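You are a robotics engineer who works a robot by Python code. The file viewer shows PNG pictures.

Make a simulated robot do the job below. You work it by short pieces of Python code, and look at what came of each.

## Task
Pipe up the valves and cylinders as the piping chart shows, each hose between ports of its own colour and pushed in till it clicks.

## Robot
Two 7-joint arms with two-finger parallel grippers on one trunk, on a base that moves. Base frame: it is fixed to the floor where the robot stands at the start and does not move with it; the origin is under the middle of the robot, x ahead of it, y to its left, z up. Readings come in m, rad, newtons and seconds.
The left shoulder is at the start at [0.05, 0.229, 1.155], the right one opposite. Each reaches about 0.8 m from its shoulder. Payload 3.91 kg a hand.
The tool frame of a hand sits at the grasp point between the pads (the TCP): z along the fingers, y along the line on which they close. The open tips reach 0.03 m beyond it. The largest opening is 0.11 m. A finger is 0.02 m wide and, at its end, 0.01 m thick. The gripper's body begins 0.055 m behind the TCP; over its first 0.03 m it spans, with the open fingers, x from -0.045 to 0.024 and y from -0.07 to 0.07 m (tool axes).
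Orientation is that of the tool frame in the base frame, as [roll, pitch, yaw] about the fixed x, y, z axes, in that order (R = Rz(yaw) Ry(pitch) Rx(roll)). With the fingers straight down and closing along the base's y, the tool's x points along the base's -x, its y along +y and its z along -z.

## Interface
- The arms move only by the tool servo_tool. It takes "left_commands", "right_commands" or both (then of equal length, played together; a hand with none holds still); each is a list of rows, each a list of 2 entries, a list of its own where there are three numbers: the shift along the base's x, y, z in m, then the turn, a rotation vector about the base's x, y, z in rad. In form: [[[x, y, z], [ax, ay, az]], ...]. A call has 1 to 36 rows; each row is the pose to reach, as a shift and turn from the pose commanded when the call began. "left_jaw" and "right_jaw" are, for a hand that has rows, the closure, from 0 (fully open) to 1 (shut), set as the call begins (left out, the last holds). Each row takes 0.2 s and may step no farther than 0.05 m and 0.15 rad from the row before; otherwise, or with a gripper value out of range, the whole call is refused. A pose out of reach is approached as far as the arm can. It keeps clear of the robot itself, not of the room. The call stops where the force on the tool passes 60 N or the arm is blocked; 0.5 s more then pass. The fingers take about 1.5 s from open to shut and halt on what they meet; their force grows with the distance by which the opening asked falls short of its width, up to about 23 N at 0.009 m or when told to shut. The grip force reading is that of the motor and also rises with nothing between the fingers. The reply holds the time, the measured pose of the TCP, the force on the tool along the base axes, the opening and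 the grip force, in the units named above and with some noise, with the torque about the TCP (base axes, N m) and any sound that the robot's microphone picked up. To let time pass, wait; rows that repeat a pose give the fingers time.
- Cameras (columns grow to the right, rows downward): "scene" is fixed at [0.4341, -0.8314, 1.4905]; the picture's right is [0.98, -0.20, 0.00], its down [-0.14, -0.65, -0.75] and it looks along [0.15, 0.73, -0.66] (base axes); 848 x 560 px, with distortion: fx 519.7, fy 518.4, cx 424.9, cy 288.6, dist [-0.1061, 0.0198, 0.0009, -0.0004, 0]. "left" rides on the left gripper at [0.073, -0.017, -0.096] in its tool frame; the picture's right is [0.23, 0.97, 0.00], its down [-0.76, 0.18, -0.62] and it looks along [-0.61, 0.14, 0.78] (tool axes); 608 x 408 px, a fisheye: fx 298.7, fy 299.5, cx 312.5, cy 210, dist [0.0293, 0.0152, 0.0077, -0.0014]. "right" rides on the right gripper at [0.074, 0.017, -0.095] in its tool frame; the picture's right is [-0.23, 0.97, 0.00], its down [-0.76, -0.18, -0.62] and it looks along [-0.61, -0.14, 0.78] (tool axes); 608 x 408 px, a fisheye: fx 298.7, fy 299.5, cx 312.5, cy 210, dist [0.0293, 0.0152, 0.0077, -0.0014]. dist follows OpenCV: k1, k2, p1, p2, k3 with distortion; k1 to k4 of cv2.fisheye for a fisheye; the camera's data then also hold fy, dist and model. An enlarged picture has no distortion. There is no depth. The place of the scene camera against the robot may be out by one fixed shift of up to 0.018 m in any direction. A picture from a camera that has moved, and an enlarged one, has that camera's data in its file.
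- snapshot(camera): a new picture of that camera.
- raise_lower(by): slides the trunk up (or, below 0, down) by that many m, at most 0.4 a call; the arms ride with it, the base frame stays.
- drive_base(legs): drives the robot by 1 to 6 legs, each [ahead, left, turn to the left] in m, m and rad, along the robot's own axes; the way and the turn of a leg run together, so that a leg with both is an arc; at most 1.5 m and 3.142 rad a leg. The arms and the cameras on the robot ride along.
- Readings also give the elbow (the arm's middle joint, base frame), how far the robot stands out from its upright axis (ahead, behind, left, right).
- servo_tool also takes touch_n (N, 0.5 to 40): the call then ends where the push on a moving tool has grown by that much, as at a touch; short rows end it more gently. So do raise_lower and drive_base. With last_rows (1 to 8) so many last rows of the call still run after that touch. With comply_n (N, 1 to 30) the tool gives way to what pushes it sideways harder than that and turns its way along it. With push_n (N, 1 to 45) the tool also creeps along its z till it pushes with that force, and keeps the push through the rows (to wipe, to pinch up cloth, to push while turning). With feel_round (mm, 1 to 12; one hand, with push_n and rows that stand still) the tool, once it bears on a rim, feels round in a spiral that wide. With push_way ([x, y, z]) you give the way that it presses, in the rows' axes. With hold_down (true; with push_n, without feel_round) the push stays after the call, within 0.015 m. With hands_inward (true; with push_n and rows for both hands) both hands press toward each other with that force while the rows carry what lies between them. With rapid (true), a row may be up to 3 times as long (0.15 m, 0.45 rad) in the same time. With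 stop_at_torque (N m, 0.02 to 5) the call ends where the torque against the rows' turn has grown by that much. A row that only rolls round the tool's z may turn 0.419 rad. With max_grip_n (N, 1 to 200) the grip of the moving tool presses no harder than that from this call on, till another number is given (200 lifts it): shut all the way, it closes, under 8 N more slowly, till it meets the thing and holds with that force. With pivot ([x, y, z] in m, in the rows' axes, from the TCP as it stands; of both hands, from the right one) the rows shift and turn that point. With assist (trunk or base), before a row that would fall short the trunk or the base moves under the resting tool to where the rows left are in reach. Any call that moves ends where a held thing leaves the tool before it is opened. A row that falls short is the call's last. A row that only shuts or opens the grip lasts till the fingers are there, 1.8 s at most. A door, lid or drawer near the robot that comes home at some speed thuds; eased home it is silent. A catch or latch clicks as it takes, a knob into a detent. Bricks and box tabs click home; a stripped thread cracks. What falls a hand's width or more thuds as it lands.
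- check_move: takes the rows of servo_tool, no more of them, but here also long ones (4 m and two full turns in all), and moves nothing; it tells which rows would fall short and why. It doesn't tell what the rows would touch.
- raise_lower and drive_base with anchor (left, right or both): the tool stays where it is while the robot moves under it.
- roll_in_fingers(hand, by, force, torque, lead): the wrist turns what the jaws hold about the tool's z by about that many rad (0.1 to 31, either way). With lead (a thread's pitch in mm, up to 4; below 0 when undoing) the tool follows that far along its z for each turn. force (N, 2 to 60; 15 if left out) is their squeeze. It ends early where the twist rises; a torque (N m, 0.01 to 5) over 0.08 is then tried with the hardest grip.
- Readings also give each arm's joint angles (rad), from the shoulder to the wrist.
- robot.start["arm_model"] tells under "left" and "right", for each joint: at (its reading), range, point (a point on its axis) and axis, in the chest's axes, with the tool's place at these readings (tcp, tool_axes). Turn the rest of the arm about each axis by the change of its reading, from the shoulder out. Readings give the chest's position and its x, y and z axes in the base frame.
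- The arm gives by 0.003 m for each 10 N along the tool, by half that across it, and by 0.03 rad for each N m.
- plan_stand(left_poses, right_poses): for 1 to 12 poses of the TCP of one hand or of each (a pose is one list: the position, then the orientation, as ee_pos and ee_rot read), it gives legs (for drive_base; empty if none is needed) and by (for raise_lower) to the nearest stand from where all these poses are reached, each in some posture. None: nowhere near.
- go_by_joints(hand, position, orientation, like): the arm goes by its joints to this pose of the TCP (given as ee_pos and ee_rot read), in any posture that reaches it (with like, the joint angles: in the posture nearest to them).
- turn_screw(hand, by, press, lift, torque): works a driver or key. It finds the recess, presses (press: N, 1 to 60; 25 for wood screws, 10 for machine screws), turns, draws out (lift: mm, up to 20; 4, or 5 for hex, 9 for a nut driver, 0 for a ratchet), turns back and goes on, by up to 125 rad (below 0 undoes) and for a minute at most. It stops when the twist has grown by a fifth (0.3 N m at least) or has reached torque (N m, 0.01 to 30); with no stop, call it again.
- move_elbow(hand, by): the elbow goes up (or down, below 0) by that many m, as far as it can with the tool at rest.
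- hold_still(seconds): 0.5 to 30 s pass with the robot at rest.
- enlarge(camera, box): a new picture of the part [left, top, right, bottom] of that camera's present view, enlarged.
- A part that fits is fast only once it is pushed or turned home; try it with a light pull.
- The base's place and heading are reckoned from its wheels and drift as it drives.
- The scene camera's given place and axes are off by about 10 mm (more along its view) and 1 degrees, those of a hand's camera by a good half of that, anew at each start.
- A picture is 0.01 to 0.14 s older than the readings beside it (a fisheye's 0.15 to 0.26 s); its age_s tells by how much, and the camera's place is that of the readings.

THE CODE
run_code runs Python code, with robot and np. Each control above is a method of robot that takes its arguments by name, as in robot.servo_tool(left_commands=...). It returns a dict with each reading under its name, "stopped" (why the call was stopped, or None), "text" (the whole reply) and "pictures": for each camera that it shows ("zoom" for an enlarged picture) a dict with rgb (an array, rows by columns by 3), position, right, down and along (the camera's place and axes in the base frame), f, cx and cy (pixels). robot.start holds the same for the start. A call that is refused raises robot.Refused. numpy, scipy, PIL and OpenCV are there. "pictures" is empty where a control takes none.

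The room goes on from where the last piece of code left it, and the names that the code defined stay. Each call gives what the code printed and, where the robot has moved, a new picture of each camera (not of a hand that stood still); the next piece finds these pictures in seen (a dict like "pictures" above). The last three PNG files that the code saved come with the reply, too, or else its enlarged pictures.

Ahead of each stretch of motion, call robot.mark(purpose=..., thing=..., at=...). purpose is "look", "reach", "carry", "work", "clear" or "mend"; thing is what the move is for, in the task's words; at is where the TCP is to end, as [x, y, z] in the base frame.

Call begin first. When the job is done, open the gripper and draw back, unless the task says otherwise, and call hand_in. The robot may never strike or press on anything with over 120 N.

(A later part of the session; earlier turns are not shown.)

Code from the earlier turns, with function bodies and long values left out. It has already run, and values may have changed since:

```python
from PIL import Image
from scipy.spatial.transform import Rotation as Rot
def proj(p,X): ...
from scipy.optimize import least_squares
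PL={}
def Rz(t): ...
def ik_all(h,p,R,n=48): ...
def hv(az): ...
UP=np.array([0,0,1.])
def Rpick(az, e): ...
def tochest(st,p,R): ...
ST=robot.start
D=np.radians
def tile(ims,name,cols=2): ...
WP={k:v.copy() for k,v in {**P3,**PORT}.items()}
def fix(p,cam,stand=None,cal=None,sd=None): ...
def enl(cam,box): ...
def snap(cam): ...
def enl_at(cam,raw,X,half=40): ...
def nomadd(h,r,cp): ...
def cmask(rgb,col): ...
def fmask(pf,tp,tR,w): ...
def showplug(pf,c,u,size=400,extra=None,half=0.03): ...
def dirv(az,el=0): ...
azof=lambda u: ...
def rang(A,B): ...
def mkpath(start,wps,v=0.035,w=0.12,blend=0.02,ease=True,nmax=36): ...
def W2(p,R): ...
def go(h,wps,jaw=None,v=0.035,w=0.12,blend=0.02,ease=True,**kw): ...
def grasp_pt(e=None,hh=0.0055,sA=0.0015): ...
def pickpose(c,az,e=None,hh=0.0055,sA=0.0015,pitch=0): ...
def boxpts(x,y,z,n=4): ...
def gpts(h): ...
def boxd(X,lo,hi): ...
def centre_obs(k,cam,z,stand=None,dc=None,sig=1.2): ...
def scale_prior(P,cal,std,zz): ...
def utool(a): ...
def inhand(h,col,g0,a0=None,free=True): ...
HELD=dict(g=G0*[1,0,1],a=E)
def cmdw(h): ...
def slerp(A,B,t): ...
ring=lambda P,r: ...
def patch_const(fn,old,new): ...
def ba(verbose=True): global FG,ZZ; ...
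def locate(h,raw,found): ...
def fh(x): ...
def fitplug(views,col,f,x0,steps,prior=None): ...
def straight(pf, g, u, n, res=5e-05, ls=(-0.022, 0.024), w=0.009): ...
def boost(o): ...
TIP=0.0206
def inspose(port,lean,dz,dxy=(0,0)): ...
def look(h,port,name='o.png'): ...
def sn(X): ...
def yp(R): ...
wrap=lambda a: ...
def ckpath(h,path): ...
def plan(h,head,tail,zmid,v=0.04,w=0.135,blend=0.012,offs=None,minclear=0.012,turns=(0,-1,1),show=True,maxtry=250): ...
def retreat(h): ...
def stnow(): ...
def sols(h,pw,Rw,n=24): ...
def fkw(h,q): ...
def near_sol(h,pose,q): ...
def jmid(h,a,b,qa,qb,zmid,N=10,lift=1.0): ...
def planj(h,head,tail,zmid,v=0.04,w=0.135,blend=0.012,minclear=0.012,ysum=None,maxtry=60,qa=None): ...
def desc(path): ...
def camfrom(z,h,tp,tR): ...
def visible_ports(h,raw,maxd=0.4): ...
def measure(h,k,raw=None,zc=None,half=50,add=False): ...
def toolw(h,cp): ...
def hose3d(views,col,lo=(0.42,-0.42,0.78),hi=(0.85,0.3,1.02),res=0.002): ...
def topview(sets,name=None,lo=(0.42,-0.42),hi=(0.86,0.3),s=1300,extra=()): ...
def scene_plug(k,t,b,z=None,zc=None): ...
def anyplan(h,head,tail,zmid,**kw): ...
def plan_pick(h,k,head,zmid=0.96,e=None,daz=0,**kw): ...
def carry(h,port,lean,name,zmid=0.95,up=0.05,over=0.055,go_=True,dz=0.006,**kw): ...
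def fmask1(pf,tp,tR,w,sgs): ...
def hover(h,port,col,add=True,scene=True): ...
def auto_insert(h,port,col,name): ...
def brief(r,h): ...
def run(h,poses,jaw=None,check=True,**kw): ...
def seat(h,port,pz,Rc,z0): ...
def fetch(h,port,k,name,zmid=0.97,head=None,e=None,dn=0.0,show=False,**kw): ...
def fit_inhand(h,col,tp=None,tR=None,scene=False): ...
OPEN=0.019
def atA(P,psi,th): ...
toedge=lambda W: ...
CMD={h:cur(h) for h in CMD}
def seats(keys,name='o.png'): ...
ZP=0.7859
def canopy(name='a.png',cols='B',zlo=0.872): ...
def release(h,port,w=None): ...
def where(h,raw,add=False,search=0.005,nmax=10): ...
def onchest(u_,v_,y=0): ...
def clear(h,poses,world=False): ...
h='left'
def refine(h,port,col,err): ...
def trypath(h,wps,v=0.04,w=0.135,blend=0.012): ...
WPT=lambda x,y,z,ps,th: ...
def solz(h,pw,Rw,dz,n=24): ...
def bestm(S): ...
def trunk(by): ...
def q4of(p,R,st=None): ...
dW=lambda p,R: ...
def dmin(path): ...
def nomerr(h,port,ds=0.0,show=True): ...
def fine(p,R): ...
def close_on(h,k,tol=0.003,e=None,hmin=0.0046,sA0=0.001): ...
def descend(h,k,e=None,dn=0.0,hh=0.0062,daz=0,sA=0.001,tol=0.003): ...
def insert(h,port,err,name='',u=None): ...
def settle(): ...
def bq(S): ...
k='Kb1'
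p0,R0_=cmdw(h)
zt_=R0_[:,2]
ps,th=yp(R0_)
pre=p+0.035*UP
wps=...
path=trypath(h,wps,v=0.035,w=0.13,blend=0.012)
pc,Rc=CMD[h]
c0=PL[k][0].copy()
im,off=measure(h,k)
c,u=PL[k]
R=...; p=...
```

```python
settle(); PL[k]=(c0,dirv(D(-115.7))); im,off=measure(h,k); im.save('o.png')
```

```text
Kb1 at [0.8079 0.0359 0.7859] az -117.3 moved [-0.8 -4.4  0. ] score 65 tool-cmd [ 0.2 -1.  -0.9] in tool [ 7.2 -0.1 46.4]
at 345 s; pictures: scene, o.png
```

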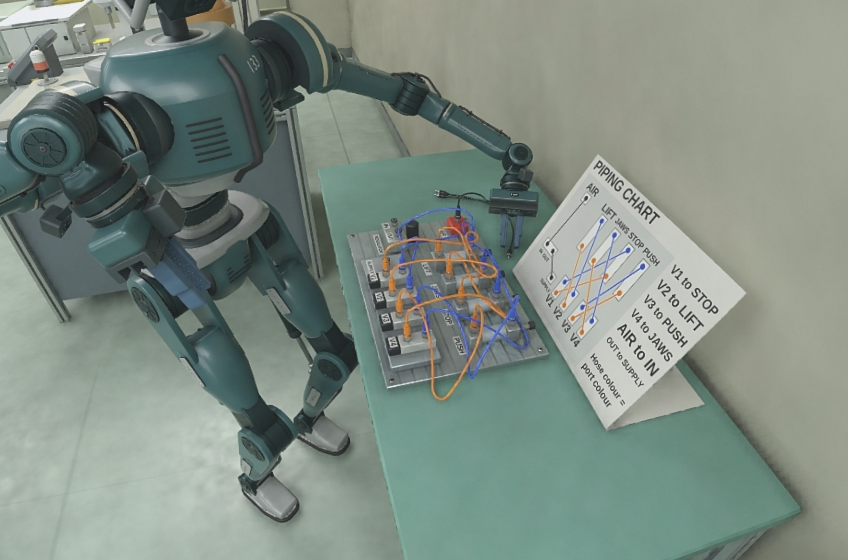

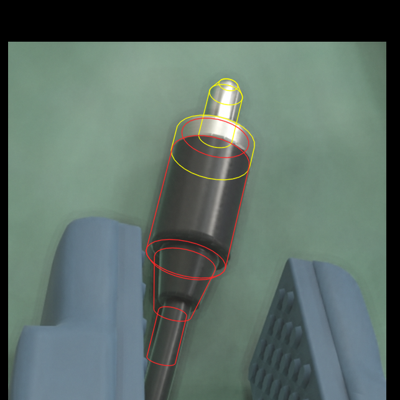

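```python
c,u=PL[k]; p,R=pickpose(c,azof(u),e=D(38),sA=0.001,hh=0.006); p=p-off*[0.6,0.6,0.35]
r=go(h,[(p+0.003*UP-0.003*u,R),(p,R)],v=0.008,blend=0.002,touch_n=4)
ok=close_on(h,k,e=D(38)); print(ok,HELD)
zk=enl('scene',[380,172,545,272]); Image.fromarray(zk['rgb']).save('a.png')
```

```text
t=346.4  p=[0.8178, 0.0561, 0.8064] F=[0.1, -0.3, 2.3] w=0.0195  
Kb1 at [0.8084 0.0362 0.7859] az -115.9 moved [0.6 0.4 0. ] score 28 tool-cmd [ 0.3 -1.8  0.1] in tool [-6.8  0.5 24.7]
 h 5.7 sA 2.5 y 0.5 yaw -1.0
t=347.0  p=[0.8175, 0.0565, 0.8064] F=[-1.1, 1.6, 2.8] w=0.0111  
 in hand: ds,dh,dy mm [ 0.6 -0.  -0.1] pitch,yaw deg [ 0.3 -0.2] score 81
True {'g': array([-0.0068,  0.    ,  0.0247]), 'a': 0.6679156893995637}
at 347 s; pictures: scene, left, o.png, a.png
```

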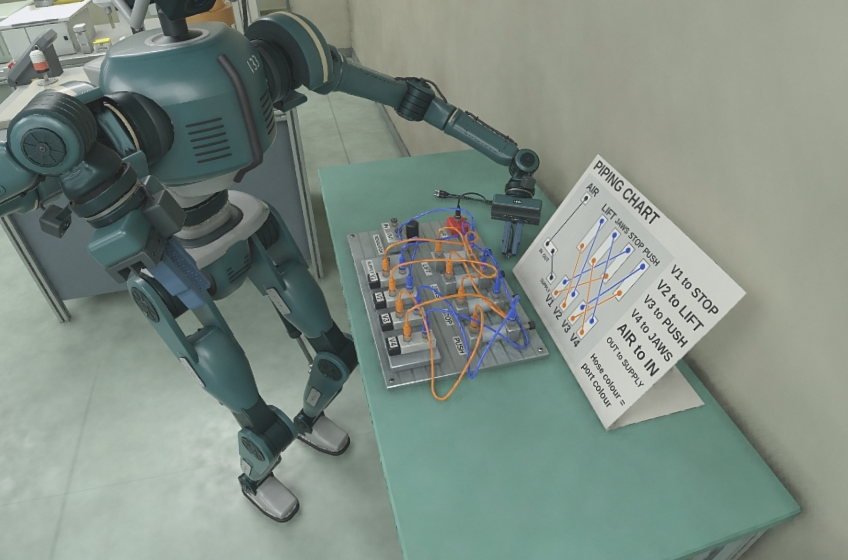

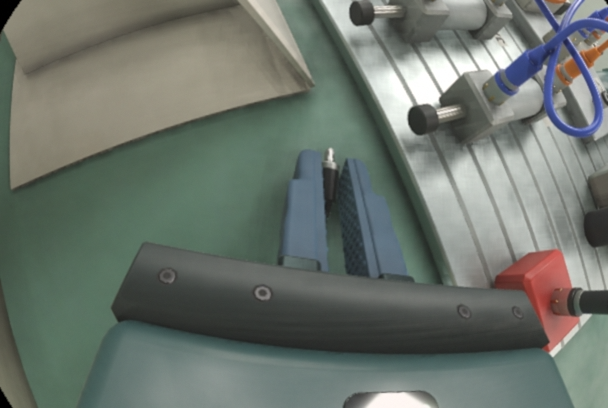

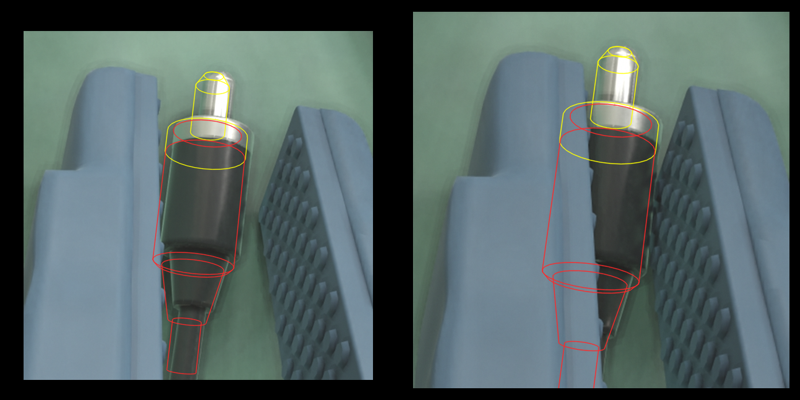

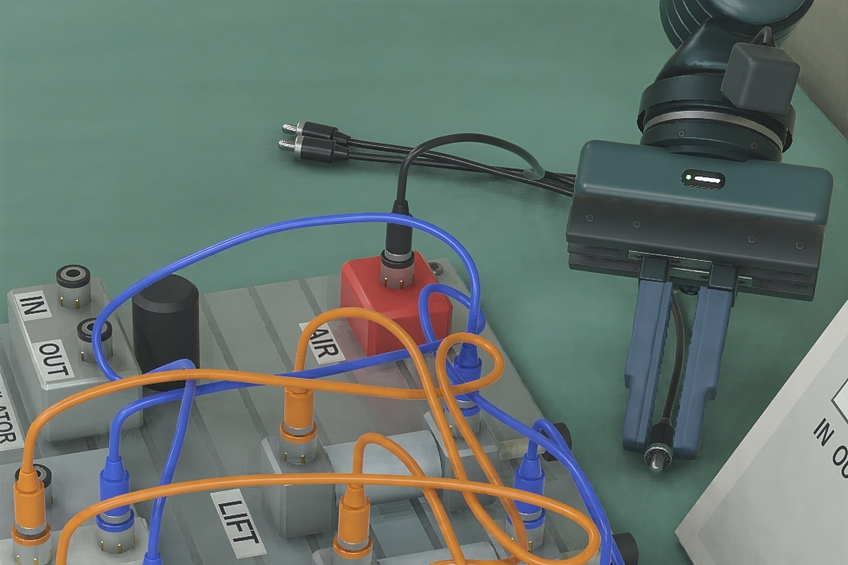

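```python
port='IN'; p0,R0_=cmdw(h); pi_,Ri=inspose(port,48,0.0075); print(pi_)
wps=[(p0+0.022*UP,R0_),WPT(0.825,0.085,0.895,238,48),WPT(0.805,0.19,0.96,203,66),WPT(0.725,0.255,0.96,148,85),WPT(0.645,0.235,0.94,93,105),WPT(0.595,0.18,0.922,55,123),(pi_+0.028*UP,Ri),(pi_,Ri)]
print([dW(*x) for x in wps])
path=trypath(h,wps,v=0.026,w=0.12,blend=0.012)
if path:
    robot.mark(purpose='carry',thing='black hose from AIR to IN',at=list(map(float,path[-1][0])))
    r=run(h,path)
    if not r['stopped']: settle(); err=hover(h,port,'K',scene=False)
```

```text
[0.5802 0.1655 0.8814]
[0.549, 0.522, 0.485, 0.348, 0.263, 0.284, 0.296, 0.31]
37 {'chart': 0.0647, 'table': 0.0334, 'panel': 0.0404, 'plugs': 0.0621, 'chest': 0.2291} left hand would fall short: row 17, 18, 19 (row 17: joint 5, 7 at its end (1 is at the shoulder); short by 0.005 m and 1.1 rad; another posture of the arm reaches the last pose; with assist the robot looks for a place from which the rows are in reach)
at 347 s; pictures: scene
```

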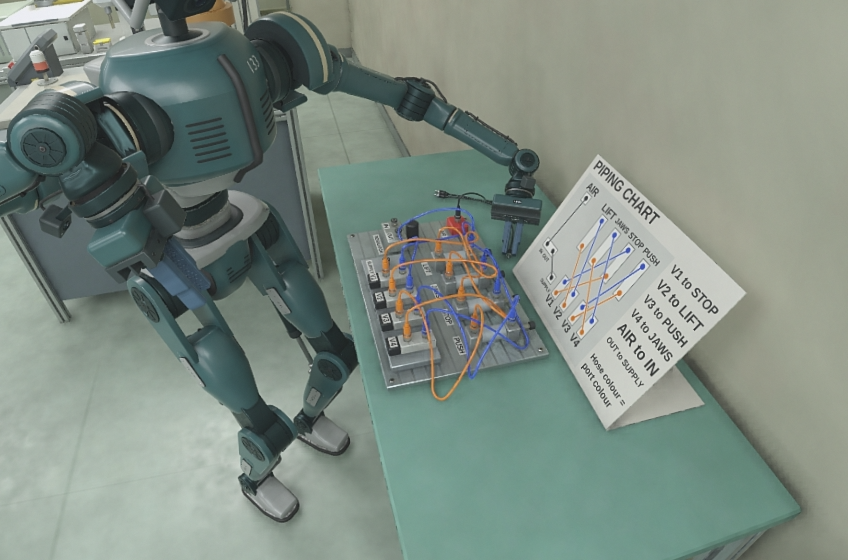

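```python
cands={}
for lean in (48,35,60):
    pi_,Ri=inspose(port,lean,0.0075)
    for nm_,mid in dict(a=[WPT(0.805,0.19,0.96,200,62),WPT(0.735,0.255,0.96,135,75),WPT(0.665,0.24,0.94,75,88),WPT(0.605,0.185,0.922,lean+3,112)],
                        b=[WPT(0.805,0.19,0.96,190,62),WPT(0.735,0.255,0.96,115,72),WPT(0.665,0.24,0.94,lean+12,85),WPT(0.605,0.185,0.922,lean,113)],
                        c=[WPT(0.805,0.19,0.96,205,70),WPT(0.735,0.255,0.96,155,100),WPT(0.665,0.24,0.945,100,130),WPT(0.605,0.185,0.925,lean+10,135)]).items():
        wps=[(p0+0.022*UP,R0_),WPT(0.825,0.085,0.895,238,46)]+mid+[(pi_+0.028*UP,Ri),(pi_,Ri)]
        print(lean,nm_,min(dW(*x) for x in wps),end=' '); pth=trypath(h,wps+[(pi_-0.02*UP,Ri)],v=0.03,w=0.135,blend=0.012)
        if pth: cands[lean,nm_]=wps
Image.new('RGB',(8,8)).save('o.png')
```

```text
48 a 0.272 35 {'chart': 0.0647, 'table': 0.0348, 'panel': 0.0417, 'plugs': 0.0572, 'chest': 0.2287} left hand would fall short: row 29, 30, 31, 32, 33, 34, 35 (row 29: joint 5, 7 at its end (1 is at the shoulder); short by 0.004 m and 1.082 rad; another posture of the arm reaches the last pose; with assist the robot looks for a place from which the rows are 
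48 b 0.269 36 {'chart': 0.0647, 'table': 0.0348, 'panel': 0.0418, 'plugs': 0.0572, 'chest': 0.2294} left hand would fall short: row 28, 29, 30, 31, 32, 33, 34, 35, 36 (row 28: joint 5, 7 at its end (1 is at the shoulder); short by 0.003 m and 1.065 rad; another posture of the arm reaches the last pose; with assist the robot looks for a place from which the r
48 c 0.296 35 {'chart': 0.0647, 'table': 0.0346, 'panel': 0.0416, 'plugs': 0.0572, 'chest': 0.2344} left hand would fall short: row 31, 32, 33, 34, 35 (row 31: joint 5, 7 at its end (1 is at the shoulder); short by 0.003 m and 1.065 rad; another posture of the arm reaches the last pose; with assist the robot looks for a place from which the rows are in reach
35 a 0.276 36 {'chart': 0.0647, 'table': 0.0349, 'panel': 0.0418, 'plugs': 0.0526, 'chest': 0.2335} left hand would fall short: row 28, 29, 30, 31, 32, 33, 34, 35, 36 (row 28: joint 5, 7 at its end (1 is at the shoulder); short by 0.003 m and 1.117 rad; another posture of the arm reaches the last pose; with assist the robot looks for a place from which the r
35 b 0.266 38 {'chart': 0.0647, 'table': 0.0347, 'panel': 0.0417, 'plugs': 0.0526, 'chest': 0.2342} left hand would fall short: row 14, 15, 16, 17, 18, 19 (row 14: joint 5, 7 at its end (1 is at the shoulder); short by 0.003 m and 1.082 rad; another posture of the arm reaches the last pose; with assist the robot looks for a place from which the rows are in r
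35 c 0.3 36 {'chart': 0.0647, 'table': 0.0349, 'panel': 0.0418, 'plugs': 0.0526, 'chest': 0.2398} left hand would fall short: row 30, 31, 32, 33, 34, 35, 36 (row 30: joint 5, 7 at its end (1 is at the shoulder); short by 0.003 m and 1.082 rad; another posture of the arm reaches the last pose; with assist the robot looks for a place from which the rows are 
60 a 0.26 34 {'chart': 0.0647, 'table': 0.0348, 'panel': 0.0418, 'plugs': 0.0621, 'chest': 0.2238} left hand would fall short: row 30, 31, 32, 33, 34 (row 30: joint 5, 7 at its end (1 is at the shoulder); short by 0.004 m and 1.1 rad; another posture of the arm reaches the last pose; with assist the robot looks for a place from which the rows are in reach)
60 b 0.265 35 {'chart': 0.0647, 'table': 0.0347, 'panel': 0.0416, 'plugs': 0.0621, 'chest': 0.2249} left hand would fall short: row 30, 31, 32, 33, 34, 35 (row 30: joint 5, 7 at its end (1 is at the shoulder); short by 0.004 m and 1.117 rad; another posture of the arm reaches the last pose; with assist the robot looks for a place from which the rows are in r
60 c 0.278 33 {'chart': 0.0647, 'table': 0.0348, 'panel': 0.0417, 'plugs': 0.0621, 'chest': 0.2289} left hand would fall short: row 31, 32, 33 (row 31: joint 5, 7 at its end (1 is at the shoulder); short by 0.004 m and 1.047 rad; another posture of the arm reaches the last pose; with assist the robot looks for a place from which the rows are in reach)
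at 347 s; pictures: scene, o.png
```

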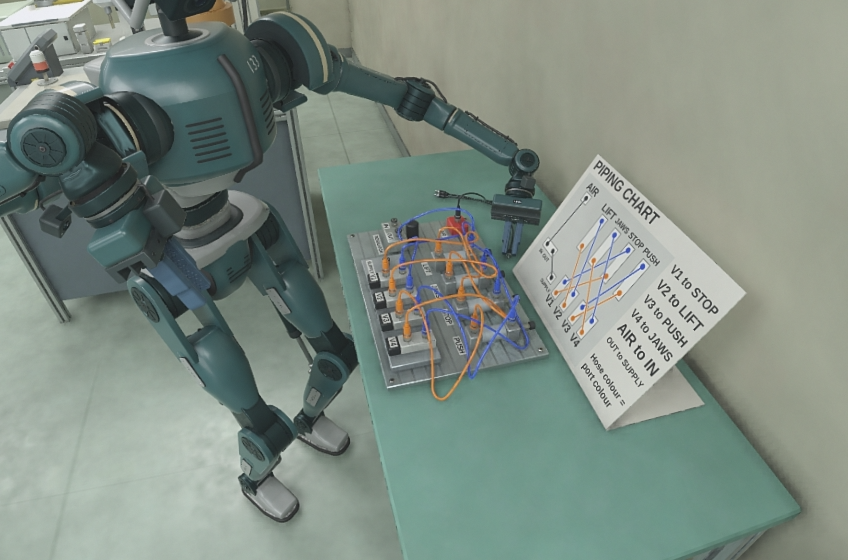

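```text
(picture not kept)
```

```python
st=stnow(); B_=Rz(st[2]); 
def listq(p,R,step=2):
    S=[s for s in ik_all(h,*tochest(st,*W2(p,R)),n=36) if s[1][1]>0.1 and s[0][1]>-0.3]
    for q,el,m in sorted(S,key=lambda s:(s[0][5]>0,s[1][2]))[::step]:
        print('    ',q.round(2),'elbow',(B_@el+[st[0],st[1],st[3]]).round(2),round(m,2))
print(ST['left_joint angles'],ST['left_elbow'])
for l in (75,48,20):
    print('IN',l); listq(*inspose('IN',l,0.0))
```

```text
[0.632, 0.986, -0.918, 0.976, 2.253, -1.204, 1.333] [0.649, 0.3313, 1.0475]
IN 75
     [-0.51  0.14  0.75  2.35  1.19 -1.87 -1.27] elbow [0.33 0.36 0.92] 0.13
     [-0.73  0.38  0.66  2.35  1.33 -1.56 -1.16] elbow [0.35 0.44 0.97] 0.16
     [-0.94  0.64  0.62  2.35  1.44 -1.24 -1.1 ] elbow [0.39 0.5  1.03] 0.16
     [-1.06  0.76  0.63  2.35  1.5  -1.08 -1.09] elbow [0.41 0.51 1.07] 0.09
     [ 1.94  2.25 -2.48  2.35  1.55 -0.92 -1.08] elbow [0.44 0.52 1.11] 0.08
     [ 1.76  2.13 -2.41  2.35  1.62 -0.75 -1.08] elbow [0.47 0.53 1.15] 0.15
     [ 1.53  2.02 -2.28  2.35  1.7  -0.59 -1.1 ] elbow [0.5  0.52 1.18] 0.16
     [ 1.19  1.93 -2.04  2.35  1.81 -0.43 -1.16] elbow [0.53 0.51 1.22] 0.16
     [ 0.72  1.88 -1.67  2.35  2.03 -0.28 -1.33] elbow [0.56 0.49 1.25] 0.16
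     [ 0.21  1.9  -1.26  2.35  2.61 -0.15 -1.86] elbow [0.59 0.46 1.27] 0.16
     [ 2.96  1.17  2.18  2.35 -2.52 -0.16 -2.96] elbow [0.61 0.42 1.29] 0.01
     [ 2.08  0.56  2.51  2.35 -1.55 -0.93  2.63] elbow [0.68 0.2  1.3 ] 0.05
     [-0.46  2.08 -0.78  2.35 -2.   -0.29  2.86] elbow [0.64 0.38 1.31] 0.15
     [-0.94  2.45 -0.62  2.35 -1.61 -0.77  2.63] elbow [0.68 0.25 1.31] 0.12
     [-0.66  2.19 -0.69  2.35 -1.8  -0.44  2.71] elbow [0.65 0.34 1.31] 0.16
     [-0.82  2.32 -0.64  2.35 -1.69 -0.61  2.65] elbow [0.67 0.3  1.32] 0.16
     [-0.62  0.26  0.7   2.35 -1.88  1.72  1.93] elbow [0.34 0.4  0.94] 0.16
     [-0.83  0.51  0.64  2.35 -1.75  1.4   2.01] elbow [0.36 0.47 1.  ] 0.16
     [ 2.2   2.51 -2.52  2.35 -1.7   1.24  2.04] elbow [0.39 0.5  1.03] 0.05
     [ 2.08  2.38 -2.51  2.35 -1.64  1.08  2.06] elbow [0.41 0.51 1.07] 0.05
     [ 1.41 -0.13  2.2   2.35  1.96  1.89 -0.32] elbow [0.6  0.01 1.13] 0.12
     [ 1.54 -0.03  2.28  2.35  1.89  1.73 -0.38] elbow [0.63 0.02 1.17] 0.16
     [ 1.65  0.08  2.35  2.35  1.82  1.58 -0.42] elbow [0.65 0.05 1.2 ] 0.16
     [ 1.76  0.19  2.41  2.35  1.76  1.42 -0.46] elbow [0.66 0.08 1.23] 0.15
     [ 1.87  0.31  2.46  2.35  1.7   1.26 -0.48] elbow [0.68 0.12 1.26] 0.11
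     [ 1.97  0.44  2.49  2.35  1.65  1.09 -0.5 ] elbow [0.68 0.16 1.28] 0.07
     [-0.19  1.97 -0.96  2.35  0.62  0.16  0.18] elbow [0.61 0.42 1.29] 0.16
     [ 2.68  1.07  2.36  2.35  1.14  0.29 -0.29] elbow [0.64 0.38 1.31] 0.16
     [ 2.2   0.69  2.52  2.35  1.53  0.77 -0.51] elbow [0.68 0.25 1.31] 0.05
     [ 2.48  0.95  2.46  2.35  1.34  0.44 -0.43] elbow [0.65 0.34 1.31] 0.11
     [ 2.33  0.82  2.5   2.35  1.45  0.61 -0.49] elbow [0.67 0.3  1.32] 0.06
IN 48
     [-0.49  0.5   0.56  2.2   1.39 -1.87 -1.44] elbow [0.42 0.42 0.95] 0.14
     [-0.68  0.76  0.5   2.2   1.55 -1.56 -1.41] elbow [0.45 0.47 1.01] 0.32
     [-0.92  1.03  0.52  2.2   1.7  -1.24 -1.43] elbow [0.5  0.5  1.08] 0.23
     [-1.1   1.16  0.59  2.2   1.79 -1.09 -1.46] elbow [0.52 0.5  1.12] 0.05
     [ 1.5  -0.17  2.16  2.2  -1.47 -1.72  2.63] elbow [ 0.6  -0.01  1.16] 0.23
     [ 1.62 -0.08  2.26  2.2  -1.55 -1.56  2.62] elbow [0.62 0.01 1.19] 0.31
     [ 1.74  0.02  2.35  2.2  -1.62 -1.41  2.62] elbow [0.64 0.04 1.23] 0.22
     [ 1.84  0.13  2.42  2.2  -1.7  -1.25  2.64] elbow [0.65 0.07 1.26] 0.14
     [ 1.94  0.25  2.49  2.2  -1.79 -1.09  2.67] elbow [0.66 0.1  1.28] 0.08
     [-0.4   1.97 -0.6   2.2   2.74 -0.45 -2.18] elbow [0.63 0.4  1.28] 0.12
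     [-0.71  2.24 -0.5   2.2  -2.72 -0.45 -2.91] elbow [0.66 0.32 1.32] 0.09
     [-0.49  0.5   0.56  2.2  -1.75  1.87  1.7 ] elbow [0.42 0.42 0.95] 0.14
     [-0.68  0.76  0.5   2.2  -1.59  1.56  1.73] elbow [0.45 0.47 1.01] 0.32
     [-0.92  1.03  0.52  2.2  -1.44  1.24  1.71] elbow [0.5  0.5  1.08] 0.23
     [-1.1   1.16  0.59  2.2  -1.35  1.09  1.68] elbow [0.52 0.5  1.12] 0.05
     [ 1.5  -0.17  2.16  2.2   1.67  1.72 -0.51] elbow [ 0.6  -0.01  1.16] 0.23
     [ 1.62 -0.08  2.26  2.2   1.6   1.56 -0.52] elbow [0.62 0.01 1.19] 0.31
     [ 1.74  0.02  2.35  2.2   1.52  1.41 -0.52] elbow [0.64 0.04 1.23] 0.22
     [ 1.84  0.13  2.42  2.2   1.44  1.25 -0.5 ] elbow [0.65 0.07 1.26] 0.14
     [ 1.94  0.25  2.49  2.2   1.35  1.09 -0.47] elbow [0.66 0.1  1.28] 0.08
     [-0.4   1.97 -0.6   2.2  -0.4   0.45  0.97] elbow [0.63 0.4  1.28] 0.32
     [-0.58  2.1  -0.52  2.2   0.01  0.42  0.6 ] elbow [0.65 0.37 1.3 ] 0.32
     [-0.92  2.51 -0.52  2.2   0.96  0.66 -0.23] elbow [0.67 0.23 1.32] 0.06
IN 20
     [-0.36  0.83  0.25  2.07  1.54 -1.86 -1.68] elbow [0.51 0.44 0.99] 0.15
     [-0.46  1.12  0.15  2.07  1.71 -1.55 -1.7 ] elbow [0.55 0.46 1.06] 0.44
     [-0.56  1.41  0.05  2.07  1.9  -1.26 -1.77] elbow [0.59 0.46 1.14] 0.44
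     [ 1.58 -0.26  2.18  2.07 -1.71 -1.55  2.48] elbow [ 0.58 -0.02  1.18] 0.14
     [ 1.7  -0.17  2.3   2.07 -1.8  -1.4   2.5 ] elbow [ 0.6  -0.01  1.21] 0.23
     [ 1.8  -0.07  2.4   2.07 -1.9  -1.25  2.55] elbow [0.62 0.02 1.25] 0.16
     [ 1.9   0.05  2.5   2.07 -2.01 -1.11  2.61] elbow [0.63 0.05 1.27] 0.07
     [-0.36  0.83  0.25  2.07 -1.6   1.86  1.46] elbow [0.51 0.44 0.99] 0.15
     [-0.46  1.12  0.15  2.07 -1.43  1.55  1.44] elbow [0.55 0.46 1.06] 0.44
     [-0.56  1.41  0.05  2.07 -1.25  1.26  1.37] elbow [0.59 0.46 1.14] 0.44
     [ 1.58 -0.26  2.18  2.07  1.43  1.55 -0.67] elbow [ 0.58 -0.02  1.18] 0.14
     [ 1.7  -0.17  2.3   2.07  1.34  1.4  -0.64] elbow [ 0.6  -0.01  1.21] 0.23
     [ 1.8  -0.07  2.4   2.07  1.24  1.25 -0.59] elbow [0.62 0.02 1.25] 0.16
     [ 1.9   0.05  2.5   2.07  1.13  1.11 -0.53] elbow [0.63 0.05 1.27] 0.07
     [-0.84  2.29 -0.24  2.07 -0.15  0.63  0.52] elbow [0.67 0.29 1.31] 0.27
at 347 s; pictures: none, as the robot has not moved
```

```python
cands={}
for lean in (72,80,88):
    pi_,Ri=inspose(port,lean,0.0075)
    wps=[(p0+0.022*UP,R0_),WPT(0.825,0.085,0.895,238,47),WPT(0.805,0.19,0.96,205,64),WPT(0.73,0.25,0.955,152,82),WPT(0.655,0.215,0.925,105,103),WPT(0.595,0.175,0.908,lean+4,122),(pi_+0.02*UP,Ri),(pi_,Ri)]
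    print(lean,[dW(*x) for x in wps],end=' '); pth=trypath(h,wps+[(pi_-0.025*UP,Ri)],v=0.03,w=0.135,blend=0.01)
    if pth: cands[lean]=wps
Image.new('RGB',(8,8)).save('o.png')
```

```text
72 [0.549, 0.524, 0.49, 0.362, 0.264, 0.259, 0.262, 0.273] 31 {'chart': 0.0646, 'table': 0.0347, 'panel': 0.0416, 'plugs': 0.0621, 'chest': 0.218} every row is in reach
80 [0.549, 0.524, 0.49, 0.362, 0.264, 0.248, 0.248, 0.259] 30 {'chart': 0.0646, 'table': 0.0347, 'panel': 0.0417, 'plugs': 0.0621, 'chest': 0.2107} every row is in reach
88 [0.549, 0.524, 0.49, 0.362, 0.264, 0.236, 0.233, 0.246] 30 {'chart': 0.0646, 'table': 0.0345, 'panel': 0.0414, 'plugs': 0.0621, 'chest': 0.2025} every row is in reach
at 347 s; pictures: scene, o.png
```

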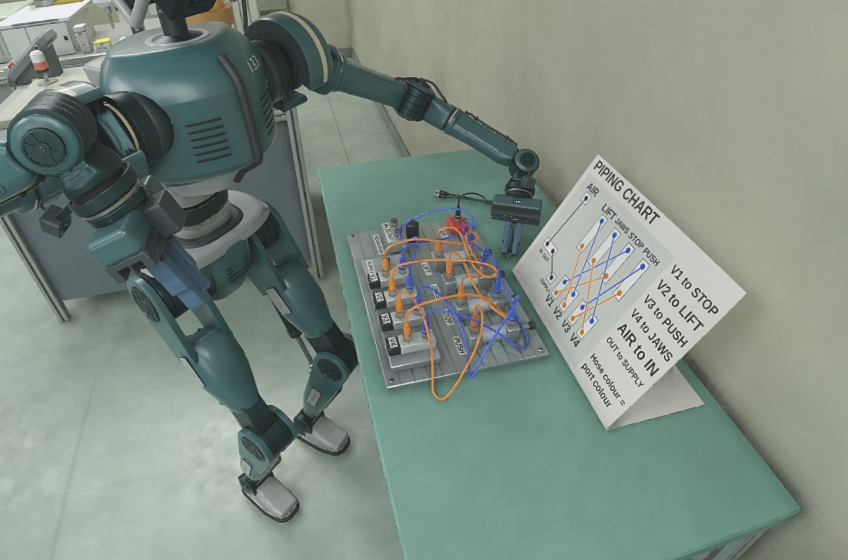

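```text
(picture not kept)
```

```python
lean=77; pi_,Ri=inspose(port,lean,0.0075)
wps=[(p0+0.022*UP,R0_),WPT(0.825,0.085,0.895,238,47),WPT(0.805,0.19,0.96,205,64),WPT(0.73,0.25,0.955,152,82),WPT(0.655,0.215,0.925,105,103),WPT(0.595,0.175,0.908,lean+4,122),(pi_+0.02*UP,Ri),(pi_,Ri)]
path=trypath(h,wps,v=0.027,w=0.12,blend=0.01)
if path:
    robot.mark(purpose='carry',thing='black hose from AIR to IN',at=list(map(float,path[-1][0])))
    r=run(h,path)
    if not r['stopped']: settle(); err=hover(h,port,'K',scene=False)
```

```text
33 {'chart': 0.0646, 'table': 0.0337, 'panel': 0.0407, 'plugs': 0.0621, 'chest': 0.2112} every row is in reach
t=354.1  p=[0.5691, 0.1732, 0.8808] F=[0.4, 0.4, -0.4] w=0.0105  q=[0.852, 1.922, -1.766, 2.382, 1.936, -0.305, -1.22]
 in hand: ds,dh,dy mm [ 2.2 -0.1 -0.9] pitch,yaw deg [0.5 1.6] score 77
 tip-port mm [-1.5 -0.9  4.5] axis [-0.002  0.006 -1.   ] port seen False tool-cmd [-1.4 -0.9 -0.9]
at 355 s; pictures: scene, left, h.png
```

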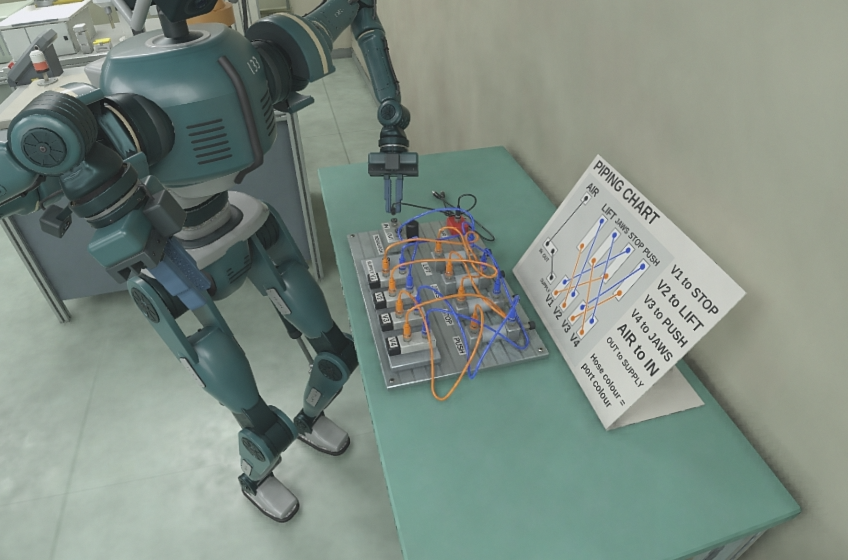

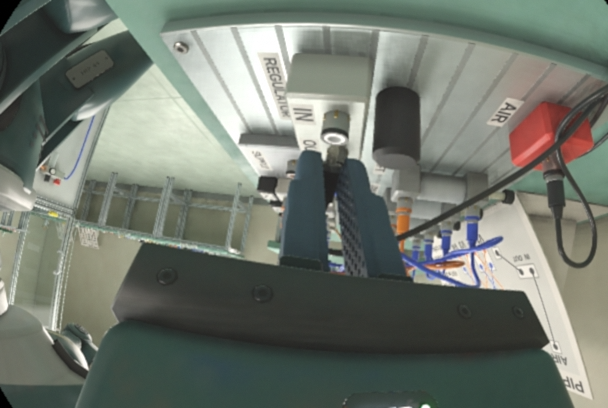

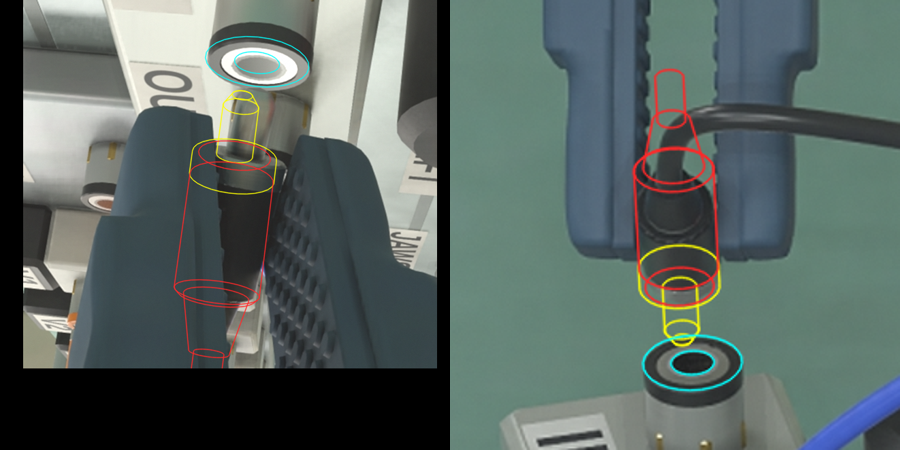

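```python
tp,tR=TP; raw=snap(h); X=WP[port]+0.022*UP
zs=enl_at('scene',snap('scene'),X,16); zq=enl(h,[295,115,375,225]); zr=enl_at('right',snap('right'),X,20)
pfs=fix(zs,'scene'); pfh=camfrom(zq,h,tp,tR); pfr=fix(zr,'right')
for nm_,zz in (('a',zs),('b',zq),('c',zr)):
    a=np.asarray(zz['rgb']).astype(float)/255; Image.fromarray((255*a**0.6).astype(np.uint8)).save(nm_+'.png')
```

```text
at 355 s; pictures: a.png, b.png, c.png
```

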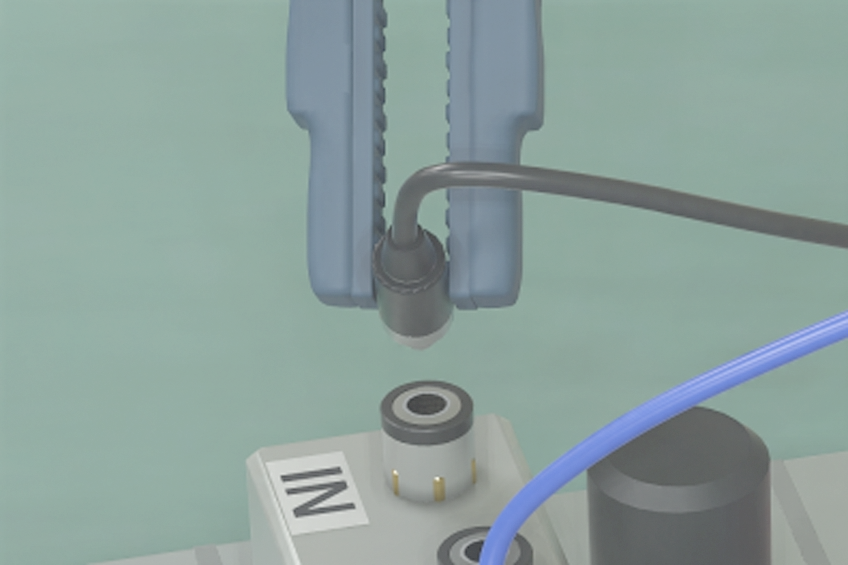

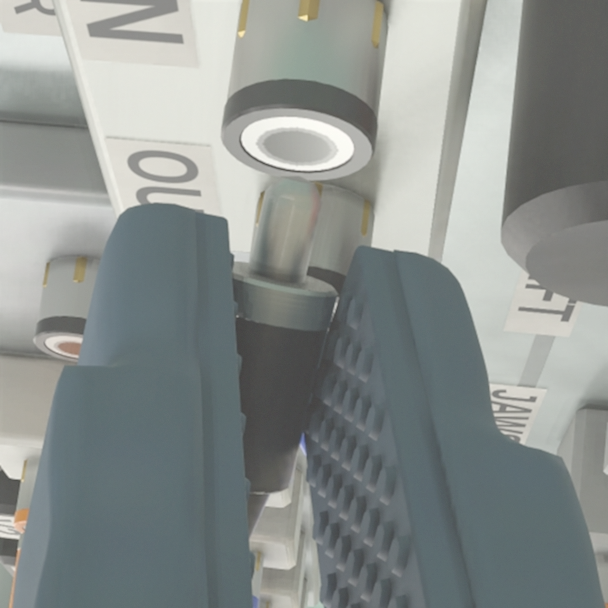

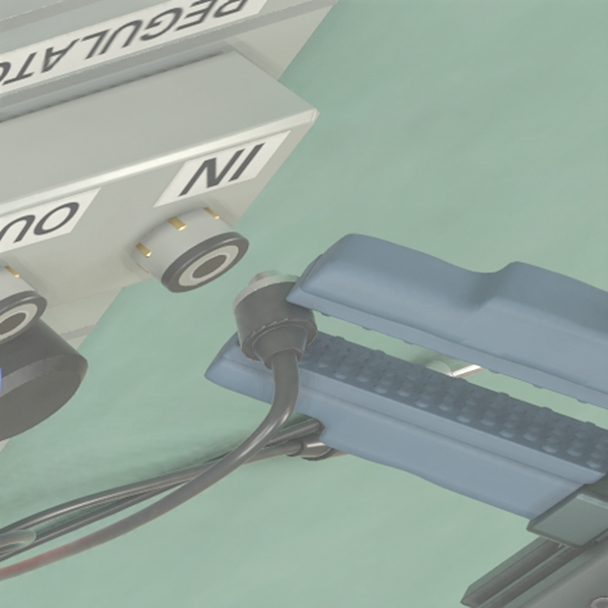

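```python
def rel(pf,uv):  # pixel shift so that the port itself fits
    return np.array(uv)-proj(pf,WP[port])[0]
sh=[rel(pfs,(426,404)),rel(pfh,(298,145)),rel(pfr,(209,264))]; print(sh)
LM=[(0,-0.0105,(409,257)),(0,0.0106,(416,309)),(1,0.0206,(293,181)),(1,0.0106,(280,271)),(1,-0.0105,(256,474)),(2,-0.0105,(276,327)),(0,-0.019,(405,232))]
PF=[pfs,pfh,pfr]
def f(x):
    c=x[:3]; u=np.array([x[3],x[4],-1]); u/=np.linalg.norm(u)
    return np.concatenate([(proj(PF[i],c+s*u)[0]+sh[i]-uv)*((c-PF[i]['position'])@PF[i]['along'])/PF[i]['f']*1e3 for i,s,uv in LM])
s_=least_squares(f,np.r_[WP[port]+0.025*UP,0,0.4],x_scale=[1e-3]*3+[0.1]*2); x=s_.x; c3=x[:3]; u3=np.array([x[3],x[4],-1]); u3/=np.linalg.norm(u3)
print(s_.fun.round(1)); print('tip-port',(c3+TIP*u3-WP[port])*1e3,'u',u3,'tilt',np.degrees(np.arccos(-u3[2])))
g3=tR.T@(c3-tp); ut3=tR.T@u3; a3=np.arctan2(ut3[0],ut3[2]); print('g',g3*1e3,ut3,np.degrees(a3),HELD)
print('h',((g3[0]+0.0097)*np.cos(a3)-(g3[2]-0.0302)*np.sin(a3))*1e3,'sA',-((g3[0]+0.0097)*np.sin(a3)+(g3[2]-0.0302)*np.cos(a3))*1e3)
ex=[ring(WP[port],0.0033),ring(WP[port],0.0076)]
tile([showplug(P_,c3,u3,420,extra=ex,half=0.026) for P_ in PF],'o.png',3)
```

```text
[array([0.1668, 0.9089]), array([4.1134, 6.1848]), array([-2.9549, -5.7771])]
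[-0.1  0.2 -0.2 -0.1  0.7 -1.8 -0.3 -0.2 -2.4  0.2  0.5  3.2  0.1  0.9]
tip-port [ 0.8581 10.6412  7.2588] u [ 0.1136  0.5705 -0.8134] tilt 35.57100350104762
g [-4.8429  0.055  27.4082] [ 0.9612 -0.0178  0.2752] 74.0226429282939 {'g': array([-0.0068,  0.    ,  0.0247]), 'a': 0.6679156893995637}
h 4.020881573249194 sA -3.9009728082043695
at 355 s; pictures: o.png
```

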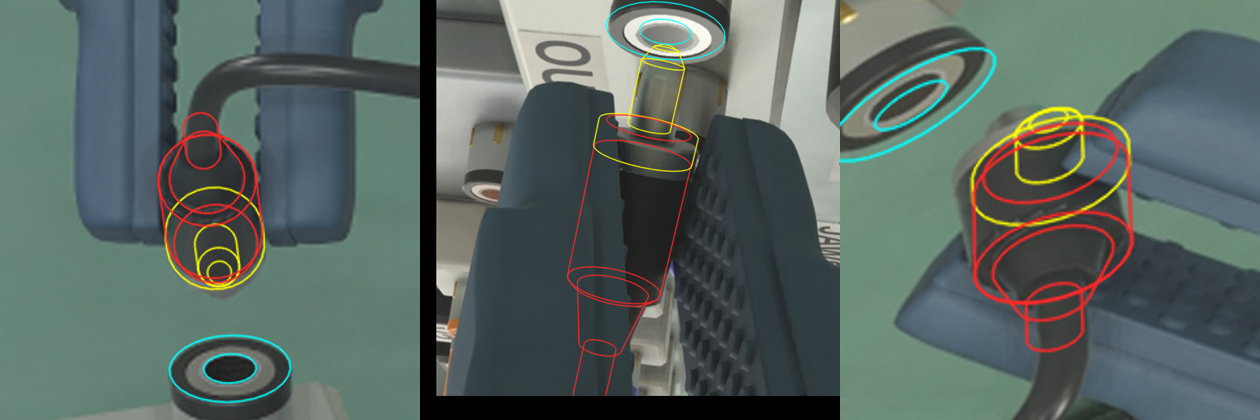

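```python
def f2(x):
    ut=utool(x[2]); g=np.array([x[0],0,x[1]]); return tp+x[3:6]+tR@g,tR@ut
LM=[(0,-0.0105,(409,258)),(0,0.0106,(416,312)),(0,0.0206,(419,338)),(1,0.0206,(293,184)),(1,0.0106,(281,277)),(2,0.0206,(262,281)),(2,-0.019,(285,358))]
def ff(x):
    c,u=f2(x); r_=[(proj(PF[i],c+s*u)[0]+sh[i]-uv)*((c-PF[i]['position'])@PF[i]['along'])/PF[i]['f']*1e3*(0.4 if i==2 else 1) for i,s,uv in LM]
    return np.r_[np.concatenate(r_),x[3:6]/0.002]
s_=least_squares(ff,np.r_[-0.005,0.027,D(70),0,0,0],x_scale=[1e-3]*2+[0.1]+[1e-3]*3); x=s_.x; c3,u3=f2(x); print(s_.fun.round(1),x[:2]*1e3,np.degrees(x[2]),x[3:]*1e3)
print('tip-port',(c3+TIP*u3-WP[port])*1e3,u3)
tile([showplug(P_,c3,u3,420,extra=ex,half=0.026) for P_ in PF],'o.png',3)
p0,R0_=cmdw(h); tip=c3+TIP*u3
for dth in (15,22,28,33):
    Q=Rot.from_rotvec(R0_[:,1]*-D(dth)).as_matrix(); 
    if (Q@u3)[2]>u3[2]: Q=Q.T
    pn=WP[port]+0.004*UP+Q@(p0-tip); Rn=Q@R0_
    print(dth,(Q@u3).round(2),np.degrees(yp(Rn)).round(),end=' '); trypath(h,[(pn,Rn),(pn-0.018*UP,Rn)],v=0.01,w=0.1)
```

```text
[-0.2 -0.3  0.   0.1  0.2  0.1  0.5 -0.6 -0.6  0.6  0.2 -0.7 -0.5  0.4  0.1 -0.  -0. ] [-6.6953 27.7892] 70.95668143924127 [ 0.2207 -0.0519 -0.0006]
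tip-port [0.7881 7.9878 7.492 ] [ 0.1207  0.5234 -0.8435]
15 [ 0.07  0.29 -0.95] [ 77. 143.] 6 {'chart': 0.2846, 'table': 0.0598, 'panel': 0.0607, 'plugs': 0.0746, 'chest': 0.218} every row is in reach
22 [ 0.04  0.18 -0.98] [ 77. 150.] 7 {'chart': 0.2877, 'table': 0.0392, 'panel': 0.0578, 'plugs': 0.0755, 'chest': 0.2182} every row is in reach
28 [ 0.02  0.08 -1.  ] [ 77. 156.] 8 {'chart': 0.2891, 'table': 0.0217, 'panel': 0.0559, 'plugs': 0.0764, 'chest': 0.2183} left hand would fall short: row 6, 7, 8 (row 6: joint 3, 5 at its end (1 is at the shoulder); short by 0.003 m and 0.017 rad; another posture of the arm reaches the last pose; with assist the robot looks for a place from which the rows are in reach)
33 [-0.   -0.01 -1.  ] [ 77. 161.] 9 {'chart': 0.2884, 'table': 0.0072, 'panel': 0.0548, 'plugs': 0.0774, 'chest': 0.2182} left hand would fall short: row 7, 8, 9 (row 7: joint 3, 5 at its end (1 is at the shoulder); short by 0.011 m and 0.087 rad; another posture of the arm reaches the last pose; with assist the robot looks for a place from which the rows are in reach)
at 355 s; pictures: scene, o.png
```

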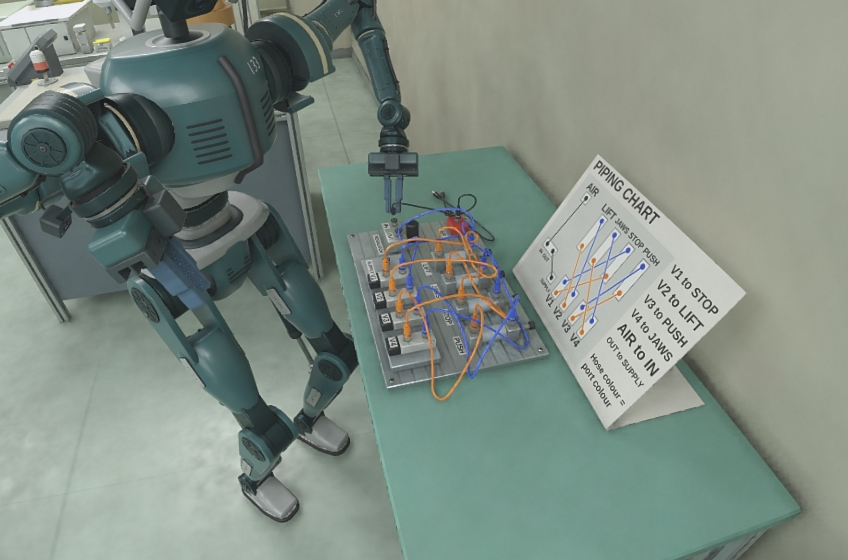

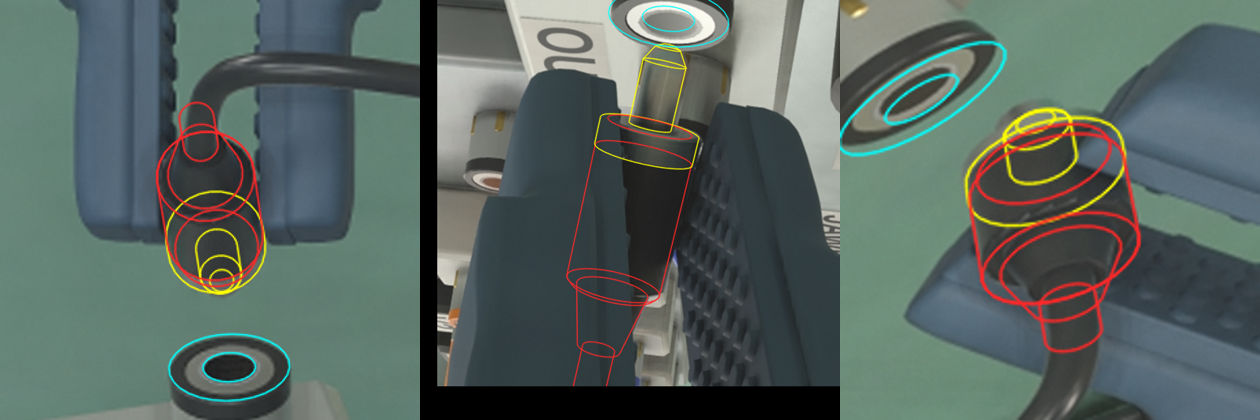

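```python
off=TP[0]-p0; base=p0+(WP[port]-tip)+off*[0.5,0.5,0]     # command that puts the tip on the mouth's middle
robot.mark(purpose='work',thing='black hose into IN',at=list(map(float,W2(base+0.003*u3,R0_)[0])))
rows=[base+0.0055*UP+[0,0.002,0],base-0.0035*u3,base-0.001*u3,base+0.0015*u3,base+0.0032*u3]
r=run(h,[W2(x,R0_) for x in rows],check=False); settle(); print(brief(ST,h),ST.get(h+'_mean force'))
def three(X,names='abc'):
    zs=enl_at('scene',snap('scene'),X,16); zq=enl(h,[295,115,375,225]); zr=enl_at('right',snap('right'),X,20)
    ims=[Image.fromarray((255*(np.asarray(zz['rgb'])/255.)**0.6).astype(np.uint8)) for zz in (zs,zq,zr)]
    T=Image.new('RGB',(1500,565)); T.paste(ims[0].crop((224,0,624,565)),(0,0)); T.paste(ims[1].resize((565,565)),(400,0)); T.paste(ims[2].resize((535,535)),(965,0)); T.save('o.png'); return zs,zq,zr
zs,zq,zr=three(WP[port]+0.015*UP)
```

```text
t=355.9  p=[0.5699, 0.1659, 0.8717] F=[-1.8, 0.4, 3.5] w=0.0105  
t=356.4  p=[0.5699, 0.1659, 0.8717] F=[-1.2, -0.2, 4.2] w=0.0105 [-1.8, -0.06, 3.72]
at 356 s; pictures: scene, left, o.png
```

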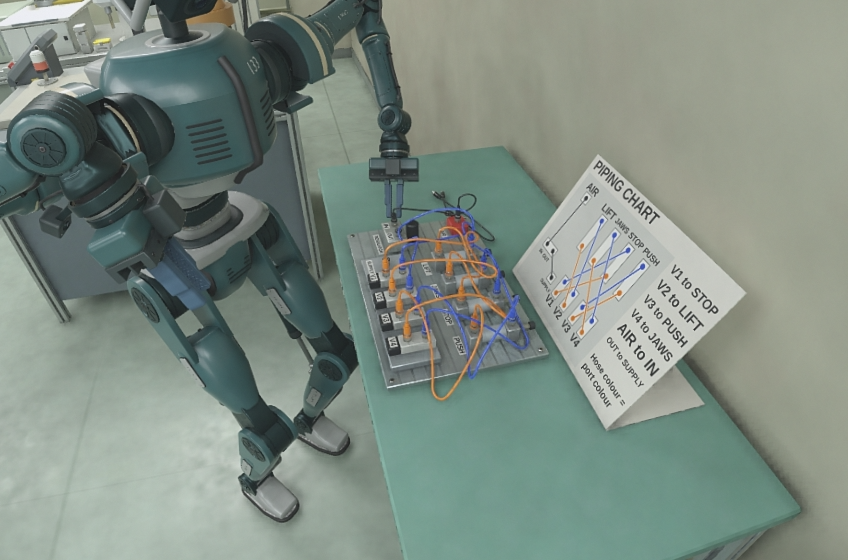

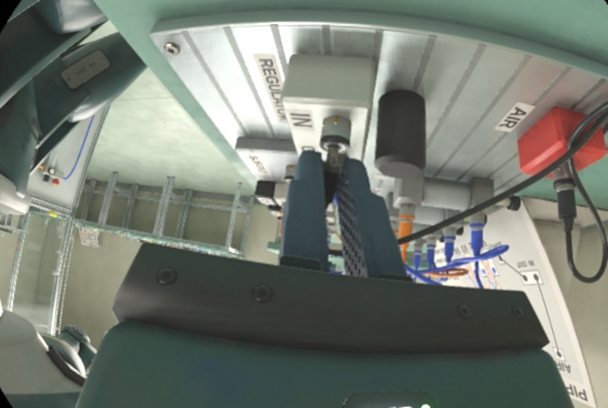

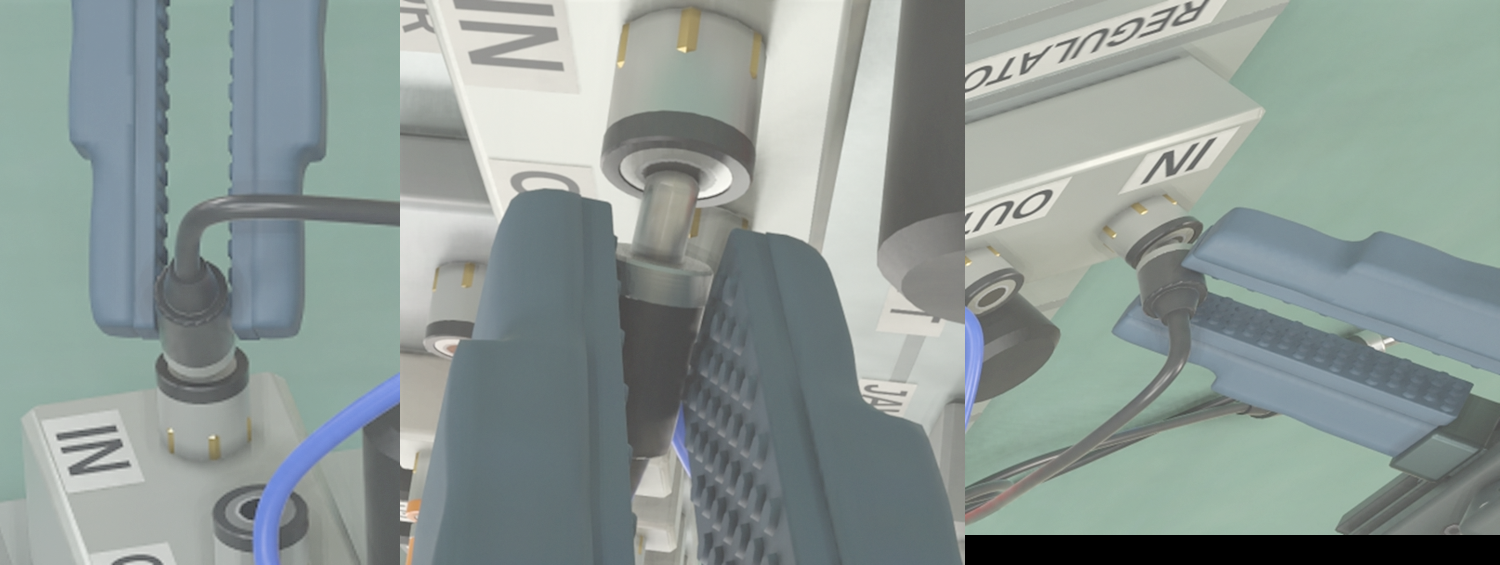

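```python
pA=cmdw(h)[0]; n_=hv(D(77)); L_=0.0205; t0_=D(32.4)
def arcp(t,sink): return pA+n_*L_*(np.sin(t0_)-np.sin(t))+UP*(L_*(np.cos(t)-np.cos(t0_))-sink)+[-0.0004,0,0]
r=run(h,[W2(arcp(D(t),s),R0_) for t,s in ((28,0.0003),(24,0.0006),(20,0.0009),(15,0.0012))],check=False); settle(); print(brief(ST,h),ST.get(h+'_mean force'))
zs,zq,zr=three(WP[port]+0.015*UP)
```

```text
t=357.4  p=[0.5698, 0.1666, 0.8722] F=[-3.0, -8.6, 1.7] w=0.0108  
t=357.9  p=[0.57, 0.1666, 0.8735] F=[-1.4, -7.7, 3.9] w=0.0108 [-1.75, -8.82, 2.84]
at 358 s; pictures: scene, o.png
```

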